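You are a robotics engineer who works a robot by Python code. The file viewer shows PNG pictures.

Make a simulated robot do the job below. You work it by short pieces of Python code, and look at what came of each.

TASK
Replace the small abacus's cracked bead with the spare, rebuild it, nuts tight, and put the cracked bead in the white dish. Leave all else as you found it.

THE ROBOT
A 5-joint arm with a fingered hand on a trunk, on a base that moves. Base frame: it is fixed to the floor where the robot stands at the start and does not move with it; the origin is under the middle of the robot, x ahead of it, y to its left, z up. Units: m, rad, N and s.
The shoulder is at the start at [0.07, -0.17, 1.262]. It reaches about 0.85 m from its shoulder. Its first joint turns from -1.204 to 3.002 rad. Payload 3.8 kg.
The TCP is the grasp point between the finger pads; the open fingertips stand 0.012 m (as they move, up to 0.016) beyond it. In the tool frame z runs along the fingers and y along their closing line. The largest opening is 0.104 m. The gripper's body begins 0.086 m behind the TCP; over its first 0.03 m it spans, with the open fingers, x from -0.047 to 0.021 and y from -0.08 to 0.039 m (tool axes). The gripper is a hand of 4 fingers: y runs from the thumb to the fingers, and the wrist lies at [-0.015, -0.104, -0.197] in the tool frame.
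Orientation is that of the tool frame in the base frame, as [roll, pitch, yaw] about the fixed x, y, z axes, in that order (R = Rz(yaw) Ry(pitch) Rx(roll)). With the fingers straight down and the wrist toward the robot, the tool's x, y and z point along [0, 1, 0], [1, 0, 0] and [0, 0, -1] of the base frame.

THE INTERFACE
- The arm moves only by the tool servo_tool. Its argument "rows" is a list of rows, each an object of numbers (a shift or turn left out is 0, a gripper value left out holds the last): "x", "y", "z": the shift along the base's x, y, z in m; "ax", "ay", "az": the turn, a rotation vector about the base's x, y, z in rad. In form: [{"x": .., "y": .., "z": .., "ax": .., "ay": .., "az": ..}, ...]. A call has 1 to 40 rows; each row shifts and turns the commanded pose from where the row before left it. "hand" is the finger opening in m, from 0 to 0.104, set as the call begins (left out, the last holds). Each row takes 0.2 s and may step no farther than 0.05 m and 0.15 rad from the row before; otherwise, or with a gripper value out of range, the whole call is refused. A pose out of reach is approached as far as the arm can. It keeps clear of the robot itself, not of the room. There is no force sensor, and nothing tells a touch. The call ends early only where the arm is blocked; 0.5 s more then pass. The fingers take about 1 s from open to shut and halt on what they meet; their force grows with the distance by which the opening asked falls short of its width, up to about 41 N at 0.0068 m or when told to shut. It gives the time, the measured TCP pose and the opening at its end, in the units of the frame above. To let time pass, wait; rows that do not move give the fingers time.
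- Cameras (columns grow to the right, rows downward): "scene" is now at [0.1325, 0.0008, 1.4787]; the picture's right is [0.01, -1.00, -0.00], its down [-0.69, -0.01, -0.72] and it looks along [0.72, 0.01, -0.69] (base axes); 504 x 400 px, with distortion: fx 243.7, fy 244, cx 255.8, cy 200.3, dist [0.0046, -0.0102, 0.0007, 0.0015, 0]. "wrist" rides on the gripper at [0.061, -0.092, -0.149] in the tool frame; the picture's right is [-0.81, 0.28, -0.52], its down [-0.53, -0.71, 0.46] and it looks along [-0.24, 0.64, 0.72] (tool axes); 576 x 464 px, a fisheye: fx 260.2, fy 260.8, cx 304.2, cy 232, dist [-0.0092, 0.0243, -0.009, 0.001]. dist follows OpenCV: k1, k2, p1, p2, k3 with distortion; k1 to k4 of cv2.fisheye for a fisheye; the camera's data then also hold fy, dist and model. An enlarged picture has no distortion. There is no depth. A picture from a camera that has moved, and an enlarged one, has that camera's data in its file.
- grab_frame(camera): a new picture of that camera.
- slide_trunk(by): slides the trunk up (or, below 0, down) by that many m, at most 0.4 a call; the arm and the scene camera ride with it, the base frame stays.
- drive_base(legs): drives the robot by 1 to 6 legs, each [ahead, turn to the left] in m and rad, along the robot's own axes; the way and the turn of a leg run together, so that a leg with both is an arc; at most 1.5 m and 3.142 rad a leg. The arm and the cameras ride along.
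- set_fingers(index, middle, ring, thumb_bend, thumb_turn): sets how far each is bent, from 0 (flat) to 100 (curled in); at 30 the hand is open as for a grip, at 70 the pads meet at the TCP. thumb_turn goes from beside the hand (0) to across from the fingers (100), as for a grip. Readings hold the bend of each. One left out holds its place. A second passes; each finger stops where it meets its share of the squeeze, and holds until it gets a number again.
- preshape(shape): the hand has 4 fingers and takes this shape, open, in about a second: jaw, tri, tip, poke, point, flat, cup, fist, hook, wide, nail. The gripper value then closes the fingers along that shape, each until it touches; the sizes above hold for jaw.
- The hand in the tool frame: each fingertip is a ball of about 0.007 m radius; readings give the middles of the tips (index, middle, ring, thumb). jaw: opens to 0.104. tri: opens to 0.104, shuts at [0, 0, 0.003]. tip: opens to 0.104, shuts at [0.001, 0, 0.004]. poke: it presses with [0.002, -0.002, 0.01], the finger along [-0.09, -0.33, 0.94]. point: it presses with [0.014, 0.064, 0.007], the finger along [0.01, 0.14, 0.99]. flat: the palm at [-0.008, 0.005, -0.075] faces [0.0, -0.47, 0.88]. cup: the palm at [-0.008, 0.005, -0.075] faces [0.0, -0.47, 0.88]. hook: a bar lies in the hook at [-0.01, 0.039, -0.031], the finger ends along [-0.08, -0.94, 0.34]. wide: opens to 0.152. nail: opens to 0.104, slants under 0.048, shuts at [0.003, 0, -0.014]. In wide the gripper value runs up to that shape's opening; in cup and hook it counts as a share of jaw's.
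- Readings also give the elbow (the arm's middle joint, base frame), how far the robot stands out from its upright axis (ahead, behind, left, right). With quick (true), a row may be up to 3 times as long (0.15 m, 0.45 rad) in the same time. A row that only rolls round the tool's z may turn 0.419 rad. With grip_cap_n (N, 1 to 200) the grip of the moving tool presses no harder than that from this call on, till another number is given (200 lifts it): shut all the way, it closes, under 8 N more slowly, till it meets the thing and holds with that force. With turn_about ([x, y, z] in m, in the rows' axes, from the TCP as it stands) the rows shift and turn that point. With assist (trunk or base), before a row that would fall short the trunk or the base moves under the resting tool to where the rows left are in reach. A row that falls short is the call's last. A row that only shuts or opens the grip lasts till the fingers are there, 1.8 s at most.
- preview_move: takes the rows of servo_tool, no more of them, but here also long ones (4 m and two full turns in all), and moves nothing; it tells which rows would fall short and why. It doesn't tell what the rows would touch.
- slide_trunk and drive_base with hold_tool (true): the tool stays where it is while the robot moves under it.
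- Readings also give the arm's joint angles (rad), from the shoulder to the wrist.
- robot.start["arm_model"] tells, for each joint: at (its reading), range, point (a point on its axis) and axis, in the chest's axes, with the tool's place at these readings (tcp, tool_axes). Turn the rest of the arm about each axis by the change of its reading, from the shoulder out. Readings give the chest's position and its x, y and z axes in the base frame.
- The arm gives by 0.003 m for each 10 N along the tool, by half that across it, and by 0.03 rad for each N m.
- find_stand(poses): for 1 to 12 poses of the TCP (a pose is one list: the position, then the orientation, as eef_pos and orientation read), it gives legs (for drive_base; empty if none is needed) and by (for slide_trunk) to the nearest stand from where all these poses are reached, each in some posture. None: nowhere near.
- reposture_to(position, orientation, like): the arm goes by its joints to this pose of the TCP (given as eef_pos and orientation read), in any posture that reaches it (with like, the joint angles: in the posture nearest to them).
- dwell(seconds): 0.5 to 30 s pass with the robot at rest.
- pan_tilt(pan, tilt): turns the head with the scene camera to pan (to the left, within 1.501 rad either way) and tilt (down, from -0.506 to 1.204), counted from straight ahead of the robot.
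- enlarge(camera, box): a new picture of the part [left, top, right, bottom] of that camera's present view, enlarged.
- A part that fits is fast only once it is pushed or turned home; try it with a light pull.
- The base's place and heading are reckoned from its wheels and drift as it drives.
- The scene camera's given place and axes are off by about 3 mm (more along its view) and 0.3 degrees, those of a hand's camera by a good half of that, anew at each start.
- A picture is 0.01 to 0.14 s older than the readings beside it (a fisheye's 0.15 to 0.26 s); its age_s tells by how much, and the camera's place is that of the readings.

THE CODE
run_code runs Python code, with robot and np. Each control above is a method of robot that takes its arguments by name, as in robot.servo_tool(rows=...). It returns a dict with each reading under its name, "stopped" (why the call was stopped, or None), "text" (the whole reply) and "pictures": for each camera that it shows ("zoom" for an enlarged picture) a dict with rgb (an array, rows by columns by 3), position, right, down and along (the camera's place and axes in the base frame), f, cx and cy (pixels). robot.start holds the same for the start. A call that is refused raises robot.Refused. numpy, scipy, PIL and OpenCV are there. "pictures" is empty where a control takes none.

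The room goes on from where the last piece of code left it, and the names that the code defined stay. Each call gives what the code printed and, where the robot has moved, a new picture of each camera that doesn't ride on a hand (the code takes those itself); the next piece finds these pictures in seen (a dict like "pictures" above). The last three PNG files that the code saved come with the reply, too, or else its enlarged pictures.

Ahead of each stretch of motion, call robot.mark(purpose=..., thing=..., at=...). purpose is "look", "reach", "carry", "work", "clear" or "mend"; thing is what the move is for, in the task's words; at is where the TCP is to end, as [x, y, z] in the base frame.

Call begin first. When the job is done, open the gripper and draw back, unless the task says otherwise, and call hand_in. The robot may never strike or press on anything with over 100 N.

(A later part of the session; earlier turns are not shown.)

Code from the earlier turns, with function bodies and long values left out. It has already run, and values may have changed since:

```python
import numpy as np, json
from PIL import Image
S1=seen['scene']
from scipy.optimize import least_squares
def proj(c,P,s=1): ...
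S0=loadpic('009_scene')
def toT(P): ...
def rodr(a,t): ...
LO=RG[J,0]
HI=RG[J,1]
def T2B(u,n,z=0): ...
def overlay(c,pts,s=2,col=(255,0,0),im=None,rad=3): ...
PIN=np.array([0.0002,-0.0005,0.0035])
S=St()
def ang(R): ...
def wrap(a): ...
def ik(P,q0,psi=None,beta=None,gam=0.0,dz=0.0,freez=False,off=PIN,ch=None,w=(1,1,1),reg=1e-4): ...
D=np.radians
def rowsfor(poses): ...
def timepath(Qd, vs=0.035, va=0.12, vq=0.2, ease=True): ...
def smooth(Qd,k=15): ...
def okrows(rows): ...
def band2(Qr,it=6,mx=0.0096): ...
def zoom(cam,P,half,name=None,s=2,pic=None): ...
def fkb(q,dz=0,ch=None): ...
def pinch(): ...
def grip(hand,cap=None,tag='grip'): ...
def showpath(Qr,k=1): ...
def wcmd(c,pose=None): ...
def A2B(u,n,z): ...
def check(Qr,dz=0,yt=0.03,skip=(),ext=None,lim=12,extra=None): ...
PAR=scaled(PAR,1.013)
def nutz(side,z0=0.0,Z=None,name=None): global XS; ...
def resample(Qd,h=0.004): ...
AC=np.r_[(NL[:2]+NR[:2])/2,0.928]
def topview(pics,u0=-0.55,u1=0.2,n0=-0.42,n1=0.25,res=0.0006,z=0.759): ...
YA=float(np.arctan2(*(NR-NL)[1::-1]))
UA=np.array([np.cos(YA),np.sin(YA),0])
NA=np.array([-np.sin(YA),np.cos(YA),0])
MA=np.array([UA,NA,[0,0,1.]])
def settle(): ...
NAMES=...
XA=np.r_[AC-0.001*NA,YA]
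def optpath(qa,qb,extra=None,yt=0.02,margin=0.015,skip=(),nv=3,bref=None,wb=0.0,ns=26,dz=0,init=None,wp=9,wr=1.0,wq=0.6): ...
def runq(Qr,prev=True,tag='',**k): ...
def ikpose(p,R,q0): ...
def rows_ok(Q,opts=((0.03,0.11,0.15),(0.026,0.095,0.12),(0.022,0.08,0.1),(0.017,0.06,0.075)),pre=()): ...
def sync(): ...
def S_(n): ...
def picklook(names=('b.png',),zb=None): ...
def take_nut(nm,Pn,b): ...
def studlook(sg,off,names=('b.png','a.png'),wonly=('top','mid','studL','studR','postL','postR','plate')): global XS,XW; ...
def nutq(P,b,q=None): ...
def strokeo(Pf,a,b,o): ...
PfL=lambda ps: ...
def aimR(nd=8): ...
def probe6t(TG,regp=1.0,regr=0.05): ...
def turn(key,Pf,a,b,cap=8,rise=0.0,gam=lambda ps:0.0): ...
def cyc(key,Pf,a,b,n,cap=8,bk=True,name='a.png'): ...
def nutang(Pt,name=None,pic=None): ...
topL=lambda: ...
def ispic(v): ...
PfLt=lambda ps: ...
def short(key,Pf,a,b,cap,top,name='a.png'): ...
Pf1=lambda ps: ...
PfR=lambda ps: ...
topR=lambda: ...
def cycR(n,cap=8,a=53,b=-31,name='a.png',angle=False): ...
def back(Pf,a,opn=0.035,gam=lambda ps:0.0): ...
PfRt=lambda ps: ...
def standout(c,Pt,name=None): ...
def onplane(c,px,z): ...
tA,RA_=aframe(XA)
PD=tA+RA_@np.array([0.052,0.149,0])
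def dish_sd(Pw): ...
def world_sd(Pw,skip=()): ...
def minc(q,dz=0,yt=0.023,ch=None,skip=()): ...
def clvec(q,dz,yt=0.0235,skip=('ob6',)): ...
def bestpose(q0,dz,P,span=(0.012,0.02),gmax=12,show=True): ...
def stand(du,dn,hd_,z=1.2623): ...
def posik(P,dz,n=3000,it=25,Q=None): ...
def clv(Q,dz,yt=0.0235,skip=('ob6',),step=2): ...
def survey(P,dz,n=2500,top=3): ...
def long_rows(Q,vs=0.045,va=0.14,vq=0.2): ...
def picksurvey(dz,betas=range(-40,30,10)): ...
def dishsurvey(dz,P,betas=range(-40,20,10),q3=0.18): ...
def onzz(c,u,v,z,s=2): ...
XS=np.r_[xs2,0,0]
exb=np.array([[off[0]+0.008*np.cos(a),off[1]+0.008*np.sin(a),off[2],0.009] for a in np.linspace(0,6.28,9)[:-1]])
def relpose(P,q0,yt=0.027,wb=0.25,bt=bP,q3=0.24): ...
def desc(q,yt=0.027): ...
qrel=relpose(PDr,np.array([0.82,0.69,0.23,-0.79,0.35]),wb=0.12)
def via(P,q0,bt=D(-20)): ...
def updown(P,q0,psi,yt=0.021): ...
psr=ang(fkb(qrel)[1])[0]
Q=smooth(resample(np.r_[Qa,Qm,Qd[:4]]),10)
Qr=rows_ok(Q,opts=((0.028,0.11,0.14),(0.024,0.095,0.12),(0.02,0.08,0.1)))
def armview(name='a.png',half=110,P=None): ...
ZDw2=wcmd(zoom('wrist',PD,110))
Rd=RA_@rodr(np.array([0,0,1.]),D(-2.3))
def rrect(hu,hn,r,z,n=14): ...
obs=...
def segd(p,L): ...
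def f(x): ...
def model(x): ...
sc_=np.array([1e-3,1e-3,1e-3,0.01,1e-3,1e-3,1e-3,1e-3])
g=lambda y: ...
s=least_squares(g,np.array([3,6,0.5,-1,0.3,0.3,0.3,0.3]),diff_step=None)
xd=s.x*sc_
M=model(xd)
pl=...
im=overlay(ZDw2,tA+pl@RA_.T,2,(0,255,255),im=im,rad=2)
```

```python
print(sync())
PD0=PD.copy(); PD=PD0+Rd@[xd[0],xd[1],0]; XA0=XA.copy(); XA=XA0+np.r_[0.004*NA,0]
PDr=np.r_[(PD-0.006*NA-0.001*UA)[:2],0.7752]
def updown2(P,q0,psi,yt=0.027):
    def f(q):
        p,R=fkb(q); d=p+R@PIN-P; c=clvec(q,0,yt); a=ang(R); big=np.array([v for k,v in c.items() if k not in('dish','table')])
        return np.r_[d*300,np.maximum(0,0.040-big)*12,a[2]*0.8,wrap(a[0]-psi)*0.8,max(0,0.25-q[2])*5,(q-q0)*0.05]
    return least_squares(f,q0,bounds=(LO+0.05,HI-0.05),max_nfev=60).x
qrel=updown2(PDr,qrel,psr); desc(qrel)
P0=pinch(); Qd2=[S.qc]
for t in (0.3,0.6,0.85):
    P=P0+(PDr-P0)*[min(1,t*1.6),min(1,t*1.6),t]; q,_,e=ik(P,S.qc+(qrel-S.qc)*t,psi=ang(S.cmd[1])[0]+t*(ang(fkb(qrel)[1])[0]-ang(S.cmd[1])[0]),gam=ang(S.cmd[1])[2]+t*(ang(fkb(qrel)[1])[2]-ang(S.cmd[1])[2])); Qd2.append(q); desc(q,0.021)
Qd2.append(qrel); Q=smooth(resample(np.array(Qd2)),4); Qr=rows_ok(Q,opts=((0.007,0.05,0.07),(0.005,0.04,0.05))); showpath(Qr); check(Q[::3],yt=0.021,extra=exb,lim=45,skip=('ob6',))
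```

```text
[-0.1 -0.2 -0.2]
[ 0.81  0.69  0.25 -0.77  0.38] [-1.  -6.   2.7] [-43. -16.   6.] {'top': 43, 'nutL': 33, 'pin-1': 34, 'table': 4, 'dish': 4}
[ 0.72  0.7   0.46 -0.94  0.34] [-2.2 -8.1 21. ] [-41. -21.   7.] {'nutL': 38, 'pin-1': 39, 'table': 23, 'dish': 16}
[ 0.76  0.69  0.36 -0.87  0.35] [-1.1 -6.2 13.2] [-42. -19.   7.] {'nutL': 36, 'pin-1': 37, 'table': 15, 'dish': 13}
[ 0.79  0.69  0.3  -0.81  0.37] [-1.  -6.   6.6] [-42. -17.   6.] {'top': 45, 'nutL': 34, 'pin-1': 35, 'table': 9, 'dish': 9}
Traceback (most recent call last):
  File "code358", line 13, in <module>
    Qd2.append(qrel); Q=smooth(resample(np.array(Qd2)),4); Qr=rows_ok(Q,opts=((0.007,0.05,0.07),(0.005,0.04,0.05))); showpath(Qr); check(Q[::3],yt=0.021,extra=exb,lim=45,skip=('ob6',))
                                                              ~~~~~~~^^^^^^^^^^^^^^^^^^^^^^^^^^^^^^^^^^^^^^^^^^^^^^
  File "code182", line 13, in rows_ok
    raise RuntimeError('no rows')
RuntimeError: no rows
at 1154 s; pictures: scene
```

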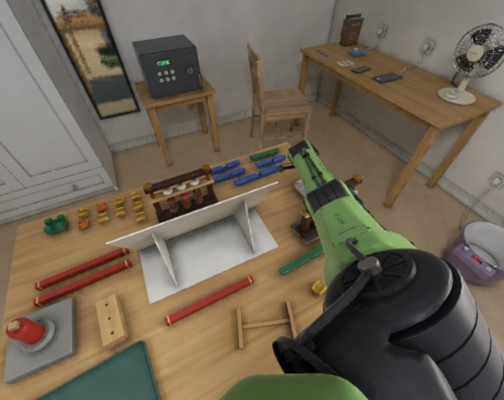

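```python
Qr=timepath(Q,vs=0.007,va=0.05,vq=0.07); showpath(Qr); rows=rowsfor([fkb(q) for q in Qr]); print(okrows(rows)[1])
for k in 'xyz':
    for sg in (1,-1):
        r2=[dict(r) for r in rows]; r2[0][k]+=sg*0.001; print(k,sg,okrows(r2)[1].split('\n')[0][:200])
```

```text
[0.057 0.148 0.798] [-40. -22.   8.] [ 0.7   0.7   0.5  -0.98  0.33]
[0.057 0.149 0.793] [-41. -20.   7.] [ 0.73  0.7   0.45 -0.93  0.34]
[0.058 0.15  0.788] [-41. -19.   7.] [ 0.75  0.69  0.39 -0.89  0.35]
[0.058 0.151 0.783] [-42. -18.   6.] [ 0.77  0.69  0.33 -0.84  0.36]
[0.058 0.151 0.777] [-43. -17.   6.] [ 0.8   0.69  0.27 -0.79  0.37]
[0.058 0.151 0.775] [-43. -16.   6.] [ 0.81  0.69  0.25 -0.77  0.38]
[0.058 0.151 0.775] [-43. -16.   6.] [ 0.81  0.69  0.25 -0.77  0.38]
every row is in reach
fingertips at the last pose, as now bent (base frame): [[0.897, 0.011, 0.773], [0.881, 0.021, 0.833], [0.878, 0.007, 0.845], [0.856, 0.014, 0.778]]
x 1 would fall short: row 5 (row 5: the arm is stretched; short by 0.007 m and 0.017 rad; no clear posture reaches the last pose from here; with assist the robot looks for a place from which the rows are 
x -1 every row is in reach
y 1 every row is in reach
y -1 every row is in reach
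z 1 every row is in reach
z -1 every row is in reach
at 1154 s; pictures: scene
```

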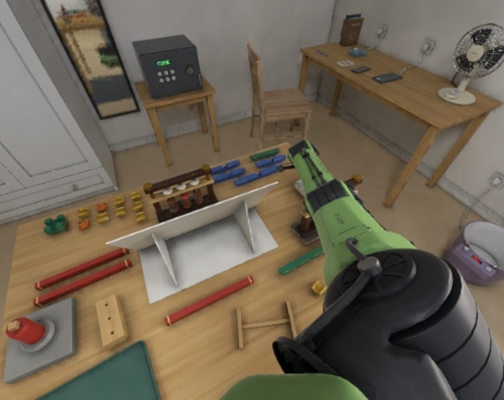

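```python
def updown2(P,q0,psi,yt=0.027,q3=0.34):
    def f(q):
        p,R=fkb(q); d=p+R@PIN-P; c=clvec(q,0,yt); a=ang(R); big=np.array([v for k,v in c.items() if k not in('dish','table')])
        return np.r_[d*300,np.maximum(0,0.040-big)*12,a[2]*0.8,wrap(a[0]-psi)*0.8,max(0,q3-q[2])*10,(q-q0)*0.05]
    return least_squares(f,q0,bounds=(LO+0.05,HI-0.05),max_nfev=60).x
qrel=updown2(PDr,qrel,psr); desc(qrel)
Qd2=[S.qc]
for t in (0.3,0.6,0.85):
    P=P0+(PDr-P0)*[min(1,t*1.6),min(1,t*1.6),t]; q,_,e=ik(P,S.qc+(qrel-S.qc)*t,psi=ang(S.cmd[1])[0]+t*(ang(fkb(qrel)[1])[0]-ang(S.cmd[1])[0]),gam=ang(S.cmd[1])[2]+t*(ang(fkb(qrel)[1])[2]-ang(S.cmd[1])[2])); Qd2.append(q)
Qd2.append(qrel); Q=smooth(resample(np.array(Qd2)),4); Qr=rows_ok(Q,opts=((0.007,0.05,0.07),(0.005,0.04,0.05))); showpath(Qr); check(Q[::3],yt=0.021,extra=exb,lim=45,skip=('ob6',))
```

```text
[ 0.75  0.69  0.34 -0.81  0.42] [-1.  -6.   2.7] [-44. -17.   5.] {'top': 38, 'nutL': 27, 'pin-1': 28, 'table': 5, 'dish': 4}
Traceback (most recent call last):
  File "code360", line 10, in <module>
    Qd2.append(qrel); Q=smooth(resample(np.array(Qd2)),4); Qr=rows_ok(Q,opts=((0.007,0.05,0.07),(0.005,0.04,0.05))); showpath(Qr); check(Q[::3],yt=0.021,extra=exb,lim=45,skip=('ob6',))
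                                                              ~~~~~~~^^^^^^^^^^^^^^^^^^^^^^^^^^^^^^^^^^^^^^^^^^^^^^
  File "code182", line 13, in rows_ok
    raise RuntimeError('no rows')
RuntimeError: no rows
at 1154 s; pictures: scene
```

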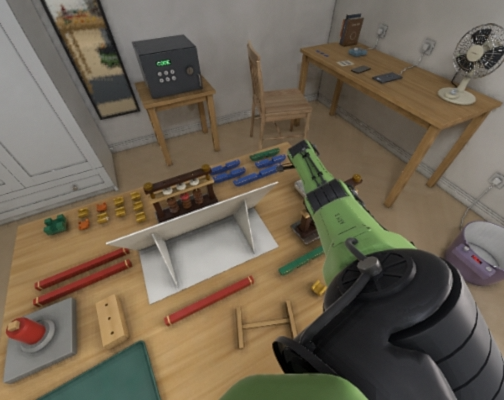

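```python
Qr=timepath(Q,vs=0.007,va=0.05,vq=0.07); showpath(Qr); rows=rowsfor([fkb(q) for q in Qr]); print(okrows(rows)[1])
for k in 'xyz':
    for sg in (1,-1):
        r2=[dict(r) for r in rows]; r2[0][k]+=sg*0.001; print(k,sg,okrows(r2)[1].split('\n')[0][:120])
print(band2([S.qc])); print(band2(Qr)); print(S.cp,S.nom[0],S.q,S.qc,fkb(S.q)[0]-S.p)
```

```text
[0.057 0.148 0.798] [-40. -22.   7.] [ 0.7   0.7   0.5  -0.98  0.33]
[0.058 0.149 0.791] [-41. -20.   7.] [ 0.72  0.7   0.45 -0.93  0.35]
[0.058 0.151 0.785] [-42. -18.   6.] [ 0.74  0.69  0.39 -0.87  0.38]
[0.058 0.151 0.778] [-43. -17.   5.] [ 0.75  0.69  0.35 -0.83  0.41]
[0.058 0.151 0.775] [-44. -17.   5.] [ 0.75  0.69  0.34 -0.81  0.42]
[0.058 0.151 0.775] [-44. -17.   5.] [ 0.75  0.69  0.34 -0.81  0.42]
every row is in reach
fingertips at the last pose, as now bent (base frame): [[0.897, 0.011, 0.773], [0.88, 0.021, 0.833], [0.877, 0.007, 0.844], [0.856, 0.014, 0.778]]
x 1 would fall short: row 5 (row 5: the arm is stretched; short by 0.005 m and 0.017 rad; no clear posture reaches the last 
x -1 every row is in reach
y 1 every row is in reach
y -1 every row is in reach
z 1 every row is in reach
z -1 every row is in reach
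(array([ 0.0082, -0.0023]), array([-0.8491,  0.3451,  0.4   ,  0.1438, -0.2253,  0.1405]))
(array([ 0.007 , -0.0008]), array([-0.7362,  0.5016,  0.4543,  0.0314, -0.1692,  0.0959]))
[0.0644 0.0746 1.2628] [0.0649 0.0754 1.2628] [ 0.682  0.7    0.548 -1.009  0.319] [ 0.694   0.7003  0.5307 -1.0034  0.3186] [-0.0008  0.     -0.0001]
at 1154 s; pictures: scene
```

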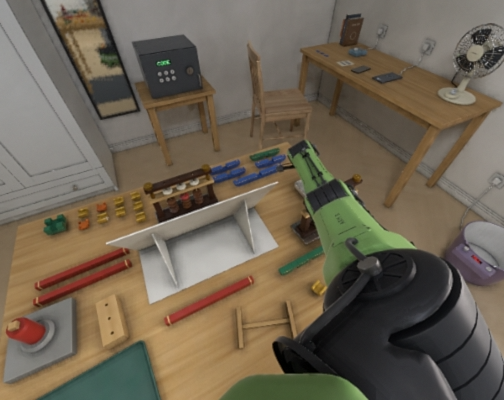

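```python
bb_=band2(Qr); S.nom=(S.nom[0]+bb_[0].mean()*(S.nom[1]@bb_[1][:3]),S.nom[1]); S.qc=ikpose(*S.cmd,S.qc)[0]
qrel=updown2(PDr,qrel,psr,q3=0.30); desc(qrel)
Qd2=[S.qc]
for t in (0.3,0.6,0.85):
    P=P0+(PDr-P0)*[min(1,t*1.6),min(1,t*1.6),t]; q,_,e=ik(P,S.qc+(qrel-S.qc)*t,psi=ang(S.cmd[1])[0]+t*(ang(fkb(qrel)[1])[0]-ang(S.cmd[1])[0]),gam=ang(S.cmd[1])[2]+t*(ang(fkb(qrel)[1])[2]-ang(S.cmd[1])[2])); Qd2.append(q)
Qd2.append(qrel); Q=smooth(resample(np.array(Qd2)),4); Qr=rows_ok(Q,opts=((0.007,0.05,0.07),(0.005,0.04,0.05))); showpath(Qr); check(Q[::3],yt=0.021,extra=exb,lim=45,skip=('ob6',)); print(band2(Qr)[0])
runq(Qr,tag='into dish'); settle(); print(S.tips[[0,3]])
ZDw2=wcmd(zoom('wrist',PD,90)); M={k:v for k,v in model(np.r_[0,0,xd[2:]]).items() if k=='rimo'}
Image.fromarray(overlay(ZDw2,M['rimo'],2,(255,0,255),rad=2)).save('b.png')
```

```text
[ 0.77  0.69  0.3  -0.77  0.42] [-1.  -6.   2.7] [-43. -16.   4.] {'top': 38, 'nutL': 28, 'pin-1': 28, 'table': 5, 'dish': 4}
rows 5
[0.057 0.147 0.798] [-40. -21.   7.] [ 0.72  0.7   0.47 -0.95  0.32]
[0.058 0.149 0.792] [-41. -19.   7.] [ 0.75  0.7   0.4  -0.89  0.35]
[0.058 0.151 0.785] [-42. -18.   6.] [ 0.77  0.69  0.34 -0.84  0.37]
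[0.058 0.151 0.778] [-43. -16.   5.] [ 0.77  0.69  0.31 -0.79  0.4 ]
[0.058 0.151 0.775] [-43. -16.   4.] [ 0.77  0.69  0.3  -0.77  0.42]
[0.058 0.151 0.775] [-43. -16.   4.] [ 0.77  0.69  0.3  -0.77  0.42]
clearance {'top': (39.4, 19), 'nutL': (28.9, 19), 'pin-1': (29.4, 19), 'table': (4.1, 19), 'dish': (7.4, 19)} of 20
[ 0.0034 -0.0037]
into dish t 1155.5 stopped None err mm [1.9 1.3 0.7] deg [-0.17  0.15 -0.25] q [ 0.756  0.689  0.326 -0.796  0.424] open 0.025 chest [0.0647 0.0759 1.2634]
[[-0.0005  0.0202  0.0042]
 [ 0.0008 -0.0218  0.0026]]
at 1156 s; pictures: scene, b.png
```

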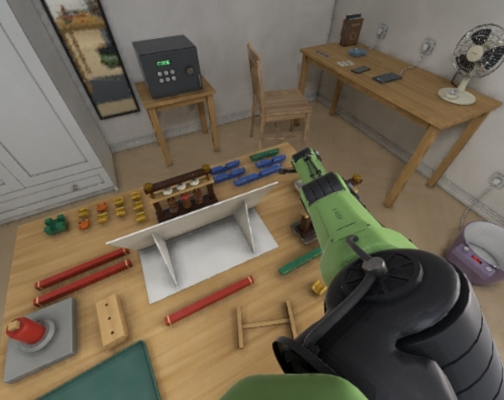

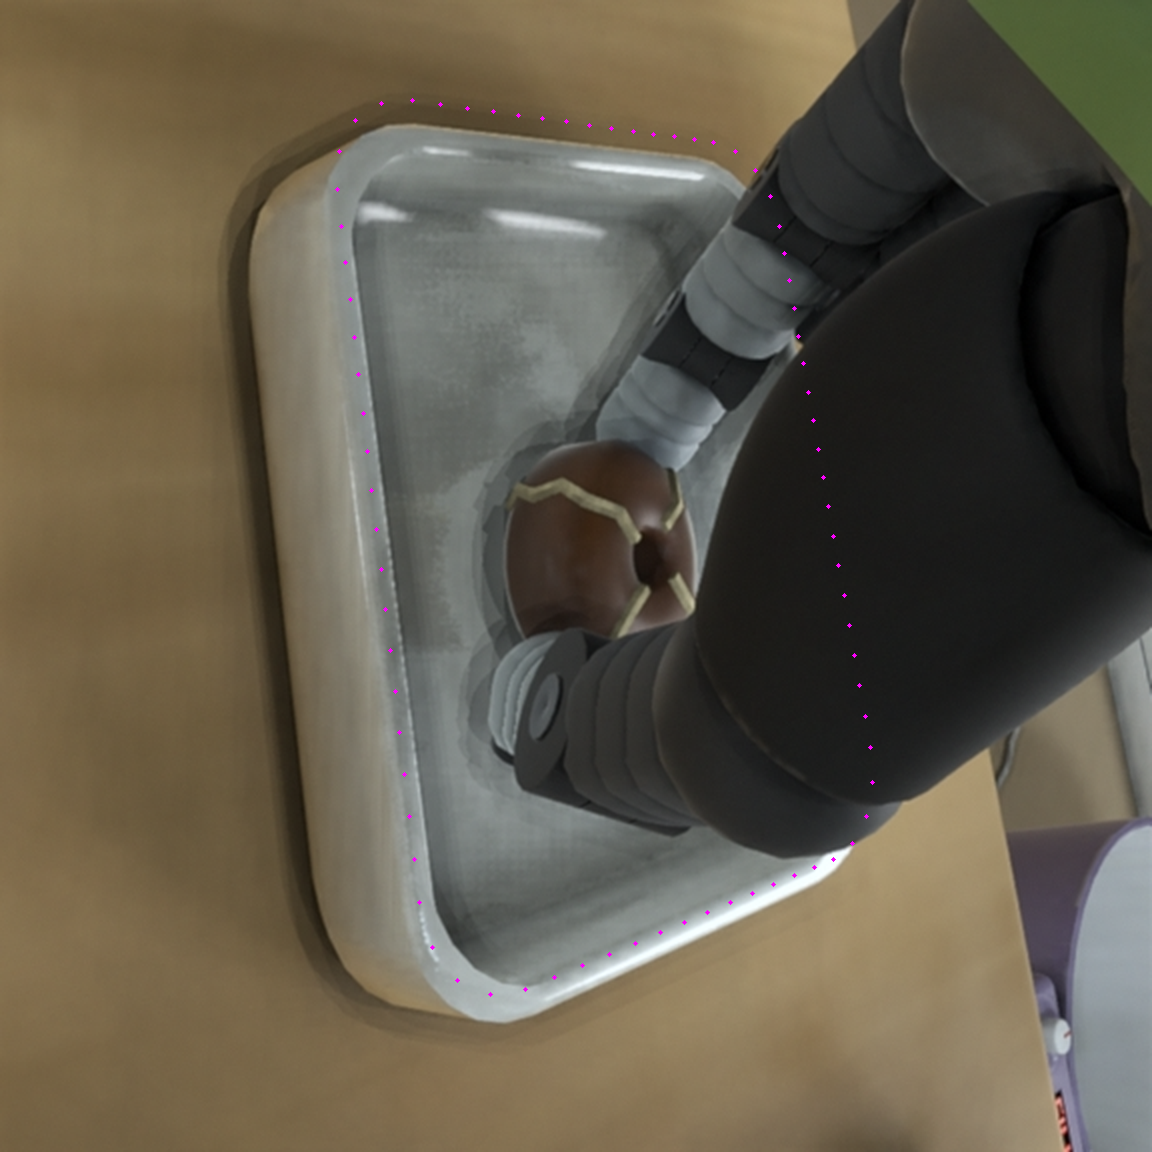

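```python
robot.mark(purpose='clear',thing=NAMES['b0'],at=(pinch()+[0,0,0.08]).tolist())
grip(0.040); settle()
ZDw3=wcmd(zoom('wrist',PD,90)); Image.fromarray(ZDw3['rgb']).resize((1152,1152),Image.LANCZOS).save('b.png')
```

```text
grip t 1157.5 stopped None err mm [1.9 0.8 0.7] deg [-0.34  0.11 -0.23] q [ 0.752  0.689  0.332 -0.798  0.426] open 0.0434 chest [0.0647 0.0759 1.2633]
[[-0.0003, 0.0302, 0.0044], [0.0001, -0.0282, 0.0027]] [53.0, 93.0, 95.0, 55.0, 100.0]
at 1158 s; pictures: scene, b.png
```

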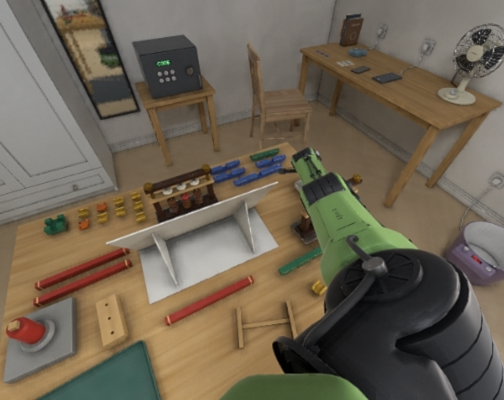

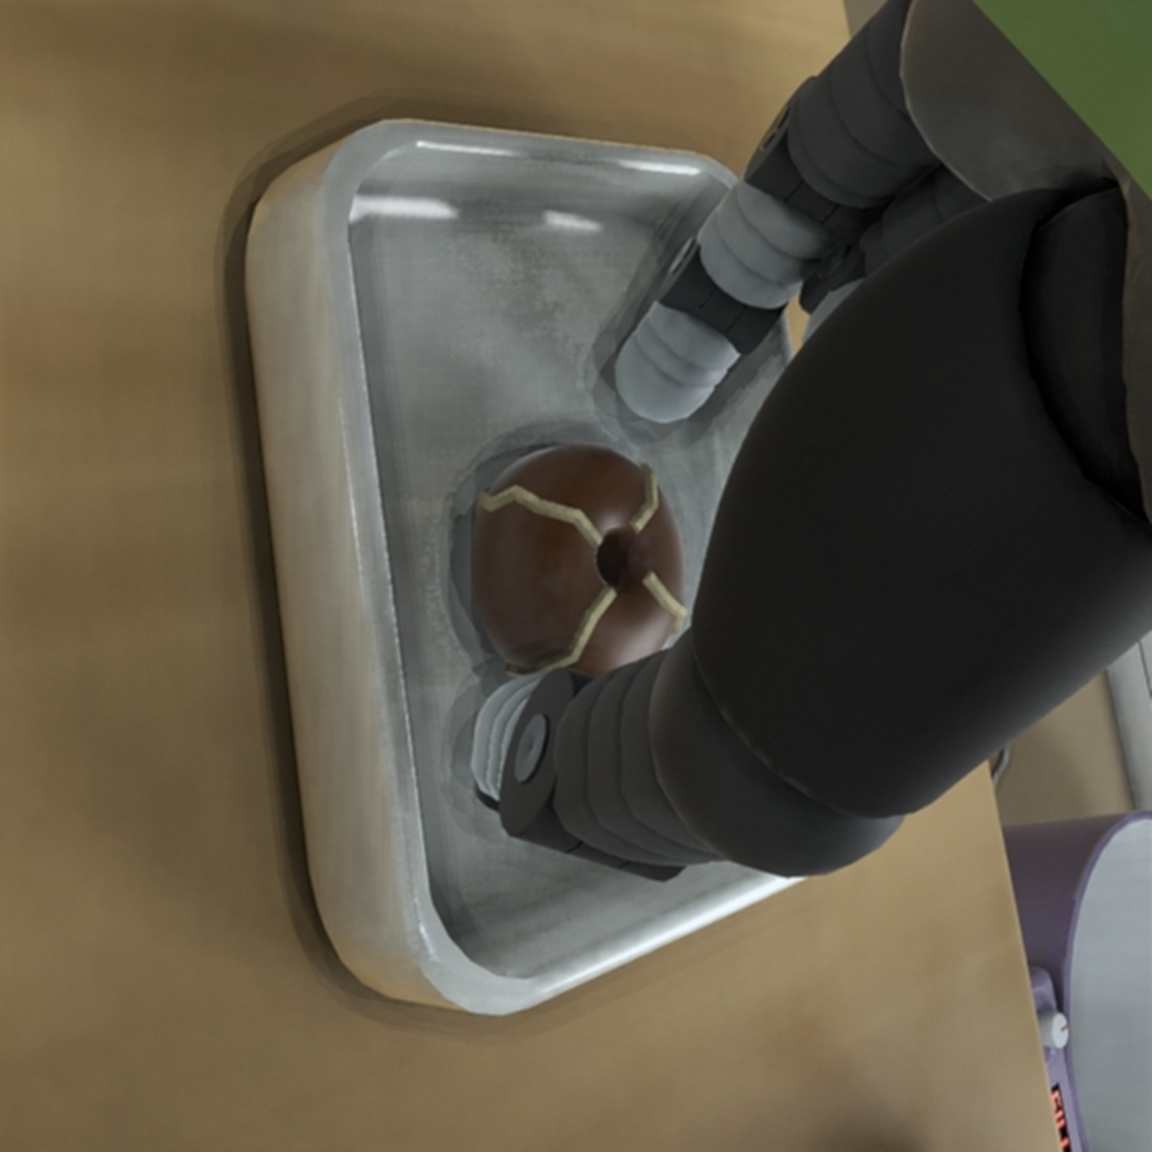

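```python
print(sync()); P0=pinch(); Qu=[S.qc]
for h_ in (0.008,0.018,0.03,0.045,0.06,0.08): Qu.append(updown(P0+[0,0,h_]-0.001*NA+UA*0.008*(h_/0.08)**2,Qu[-1],ang(S.cmd[1])[0]+D(5)*h_/0.08,yt=0.03)); desc(Qu[-1],0.03)
Qu=np.array(Qu)
qend=via(T2B(0.30,0.0,1.03),np.array([-0.2,1.35,1.2,-0.3,1.0])); desc(qend)
Qm=optpath(Qu[-1],qend,None,0.03,margin=0.045,nv=3,ns=30)
Q=smooth(resample(np.r_[Qu,Qm]),8); Qr=rows_ok(Q,opts=((0.026,0.11,0.12),(0.022,0.09,0.1),(0.018,0.07,0.08))); showpath(Qr,2); check(Q[::2],yt=0.03,lim=45,skip=('ob6',))
```

```text
[-0.  -0.1 -0.1]
[ 0.84  0.7   0.21 -0.77  0.36] [-0.9 -7.1 10.7] [-43. -16.   6.] {'nutL': 42, 'pin-1': 42, 'table': 12, 'dish': 6}
[ 0.77  0.7   0.37 -0.89  0.36] [-0.5 -7.1 20.7] [-42. -18.   6.] {'nutL': 42, 'pin-1': 43, 'table': 22, 'dish': 10}
[ 0.69  0.71  0.53 -0.98  0.37] [ 0.2 -7.1 32.7] [-42. -20.   6.] {'nutL': 42, 'pin-1': 42, 'table': 34, 'dish': 18}
[ 0.64  0.72  0.66 -1.05  0.37] [ 1.6 -7.1 47.7] [-41. -22.   5.] {'dish': 31}
[ 0.61  0.73  0.73 -1.1   0.35] [ 3.6 -7.1 62.7] [-40. -24.   4.] {'dish': 45}
[ 0.6   0.75  0.8  -1.16  0.32] [ 7.1 -7.1 82.7] [-38. -26.   4.] {}
[-0.13  1.34  1.05 -1.04  0.85] [ 240.5 -157.   257.4] [-40. -52. -22.] {}
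rows 20
[0.059 0.15  0.781] [-43. -16.   6.] [ 0.82  0.69  0.23 -0.77  0.37]
[0.06  0.15  0.798] [-42. -19.   6.] [ 0.74  0.7   0.44 -0.92  0.37]
[0.061 0.15  0.822] [-40. -22.   5.] [ 0.63  0.72  0.67 -1.05  0.37]
[0.079 0.143 0.863] [-39. -27.   3.] [ 0.58  0.78  0.83 -1.16  0.33]
[0.116 0.123 0.89 ] [-40. -31.  -1.] [ 0.49  0.85  0.93 -1.18  0.36]
[0.153 0.101 0.916] [-41. -34.  -5.] [ 0.4   0.94  1.   -1.18  0.42]
[0.189 0.078 0.943] [-41. -38.  -9.] [ 0.29  1.03  1.06 -1.16  0.49]
[0.224 0.054 0.97 ] [-41. -43. -14.] [ 0.17  1.13  1.09 -1.13  0.59]
[0.258 0.029 0.996] [-41. -47. -18.] [ 0.04  1.22  1.09 -1.09  0.7 ]
[0.293 0.005 1.023] [-40. -51. -21.] [-0.1   1.32  1.06 -1.05  0.82]
[0.3  0.   1.03] [-40. -52. -22.] [-0.13  1.34  1.05 -1.04  0.85]
clearance {'top': (38.0, 0), 'nutL': (27.7, 0), 'pin-1': (28.1, 0), 'table': (4.8, 0), 'dish': (2.3, 0)} of 228
at 1158 s; pictures: scene
```

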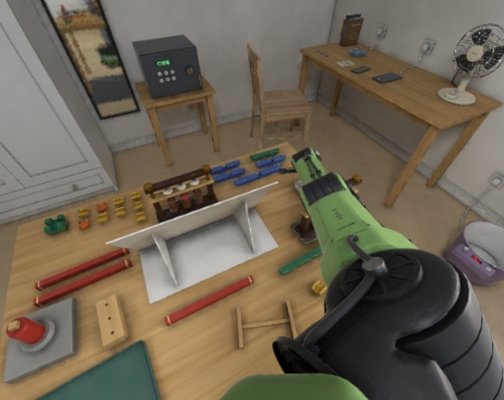

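```python
a0=ang(S.cmd[1]); a1=ang(fkb(Qu[3])[1]); P3=fkb(Qu[3]); P3=P3[0]+P3[1]@PIN
for i,t in ((1,0.27),(2,0.6)): Qu[i]=ik(P0+(P3-P0)*t,Qu[0]+(Qu[3]-Qu[0])*t,psi=a0[0]+t*(a1[0]-a0[0]),gam=a0[2]+t*(a1[2]-a0[2]))[0]; desc(Qu[i],0.03)
Q=smooth(resample(np.r_[Qu,Qm]),8); Qr=rows_ok(Q,opts=((0.026,0.11,0.12),(0.022,0.09,0.1),(0.018,0.07,0.08))); check(Q[::2],yt=0.03,lim=45,skip=('ob6',))
robot.mark(purpose='clear',thing=NAMES['b0'],at=fkb(qend)[0].tolist())
runq(Qr,tag='away'); settle()
ZE=zoom('scene',A2B(0,0.04,-0.08),58,'a.png')
SE=robot.grab_frame(camera='scene')['pictures']['scene']
im0,_=topview([S1,S0],u0=-1.0,u1=0.25,n0=-0.36,n1=0.56,res=0.0016); im1,_=topview([SE],u0=-1.0,u1=0.25,n0=-0.36,n1=0.56,res=0.0016); Image.fromarray(np.vstack([im0,im1])).save('b.png')
```

```text
[ 0.73  0.69  0.39 -0.84  0.41] [-0.6 -6.4 10.8] [-43. -17.   5.] {'top': 41, 'nutL': 30, 'pin-1': 31, 'table': 13, 'dish': 6}
[ 0.71  0.7   0.46 -0.91  0.4 ] [-0.3 -6.7 20.7] [-42. -19.   5.] {'nutL': 35, 'pin-1': 35, 'table': 22, 'dish': 10}
rows 18
clearance {'top': (38.0, 0), 'nutL': (27.7, 0), 'pin-1': (28.1, 0), 'table': (4.8, 0), 'dish': (2.3, 0)} of 202
away t 1162.6 stopped None err mm [ 1.2 -1.5 -2. ] deg [-0.11 -0.17 -0.4 ] q [-0.145  1.344  1.059 -1.051  0.866] open 0.0385 chest [0.0638 0.0748 1.2629]
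at 1163 s; pictures: scene, a.png, b.png
```

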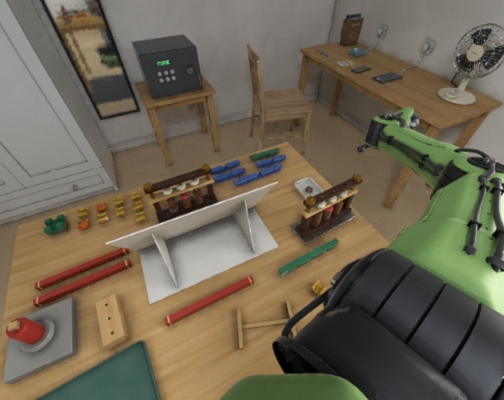

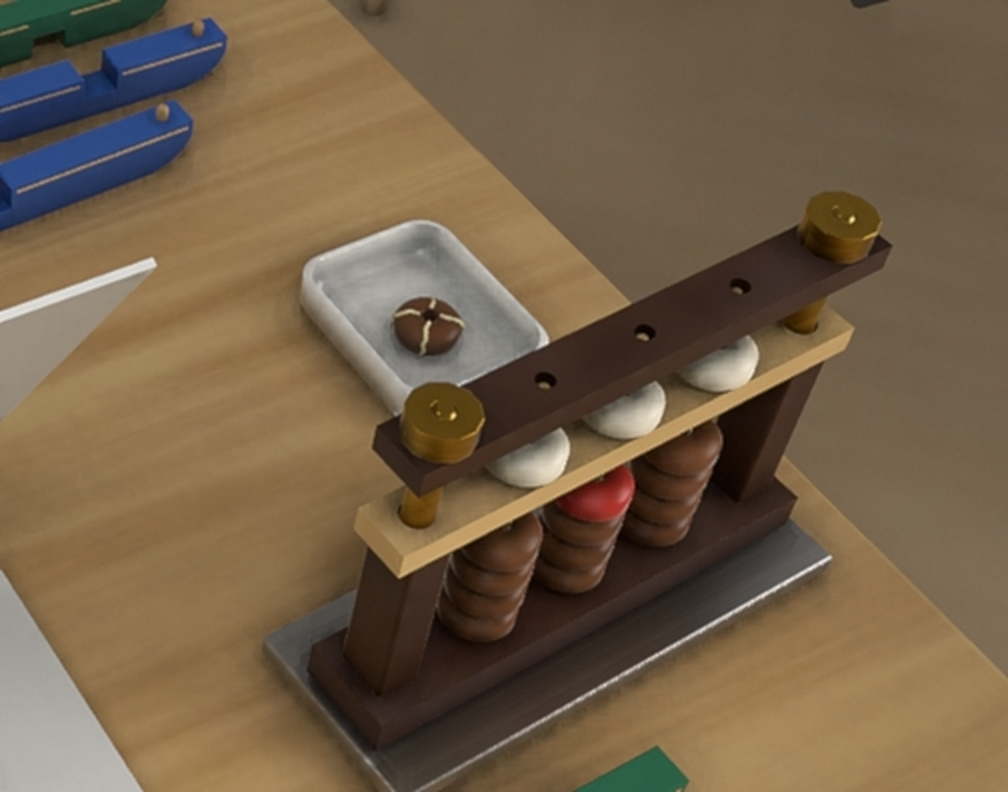

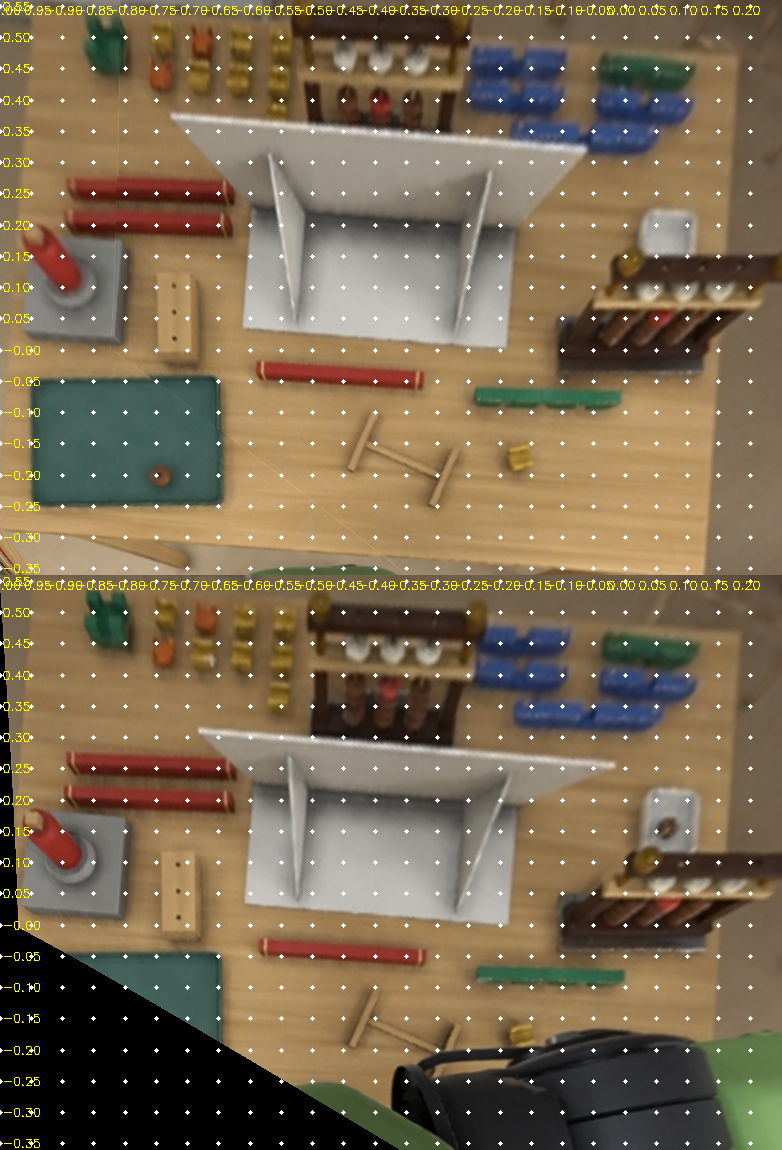

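```python
Zo=zoom('scene',T2B(-0.39,0.31,0.85),50,'b.png')
print(nutz('L',-0.0002),nutz('R',0.0),(MA@(XS[:3]-AC)*1000).round(1),np.degrees(XS[3]-YA).round(2))
Zf=zoom('scene',A2B(0,0,-0.07),42,'a.png'); print(S.open,toT(S.p))
```

```text
(np.float64(-0.0002918246485934591), array([ 0.17, -0.17,  0.  ])) (np.float64(-7.395089407235299e-05), array([-0.16, -0.16,  0.16])) [ 2.  -4.9 -0.4] -0.58
0.0385 [0.2998 0.0014 1.0304]
at 1163 s; pictures: b.png, a.png
```

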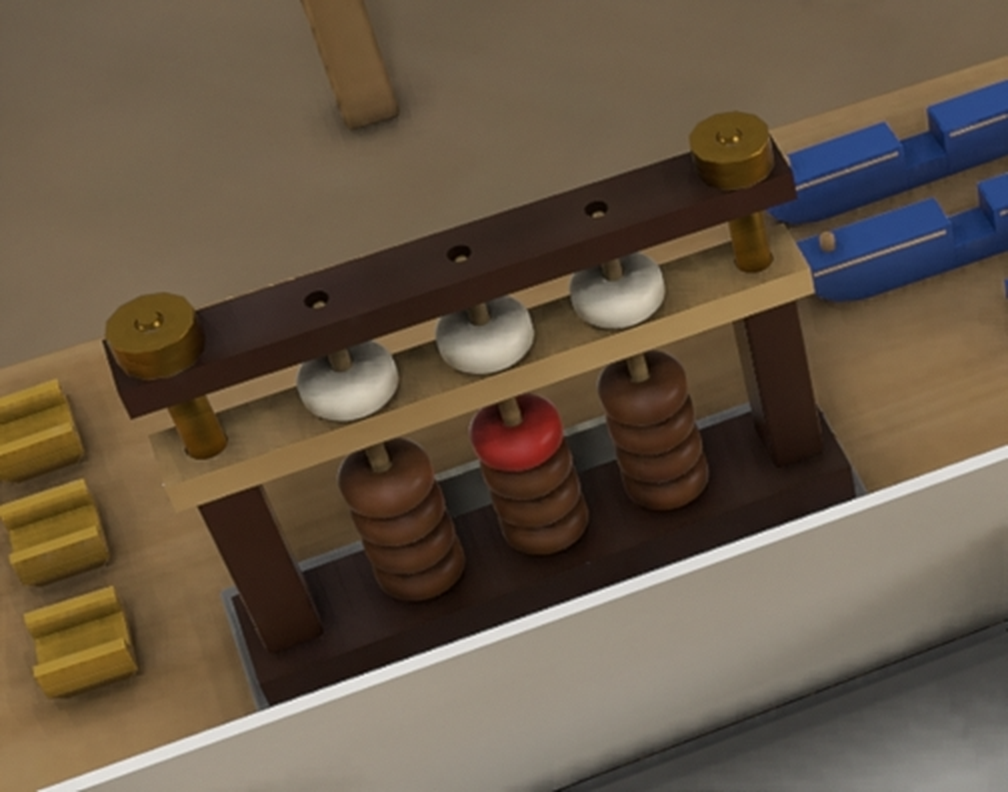

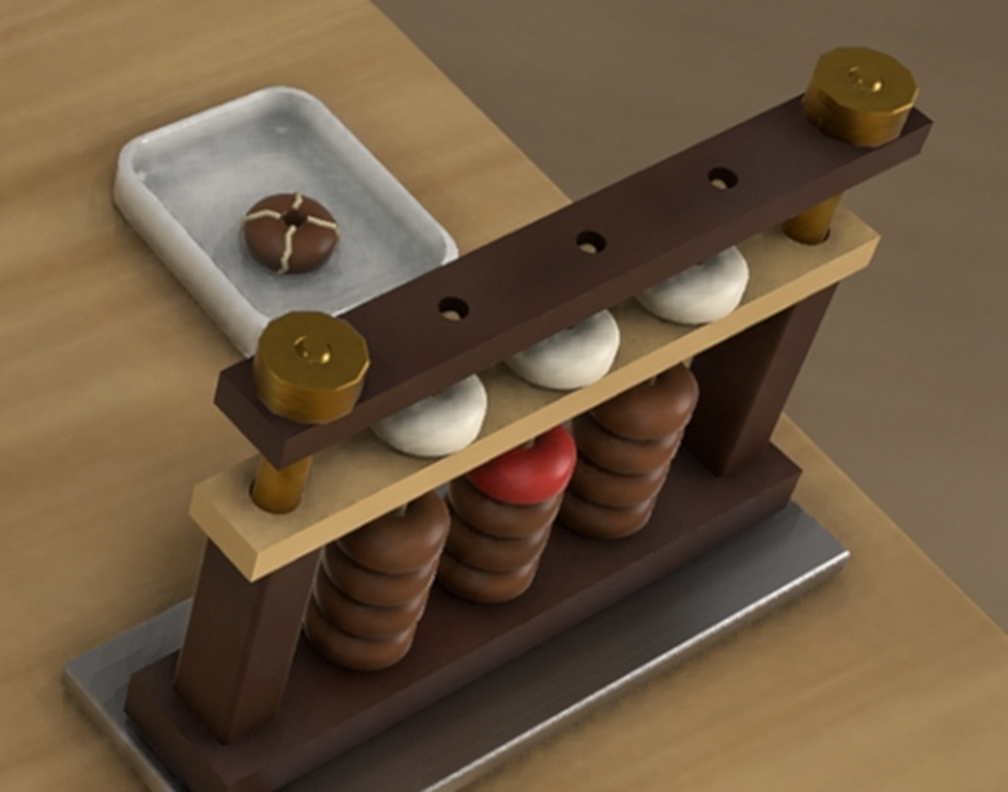

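Request:
hand_in()

```text
Handed in.
```

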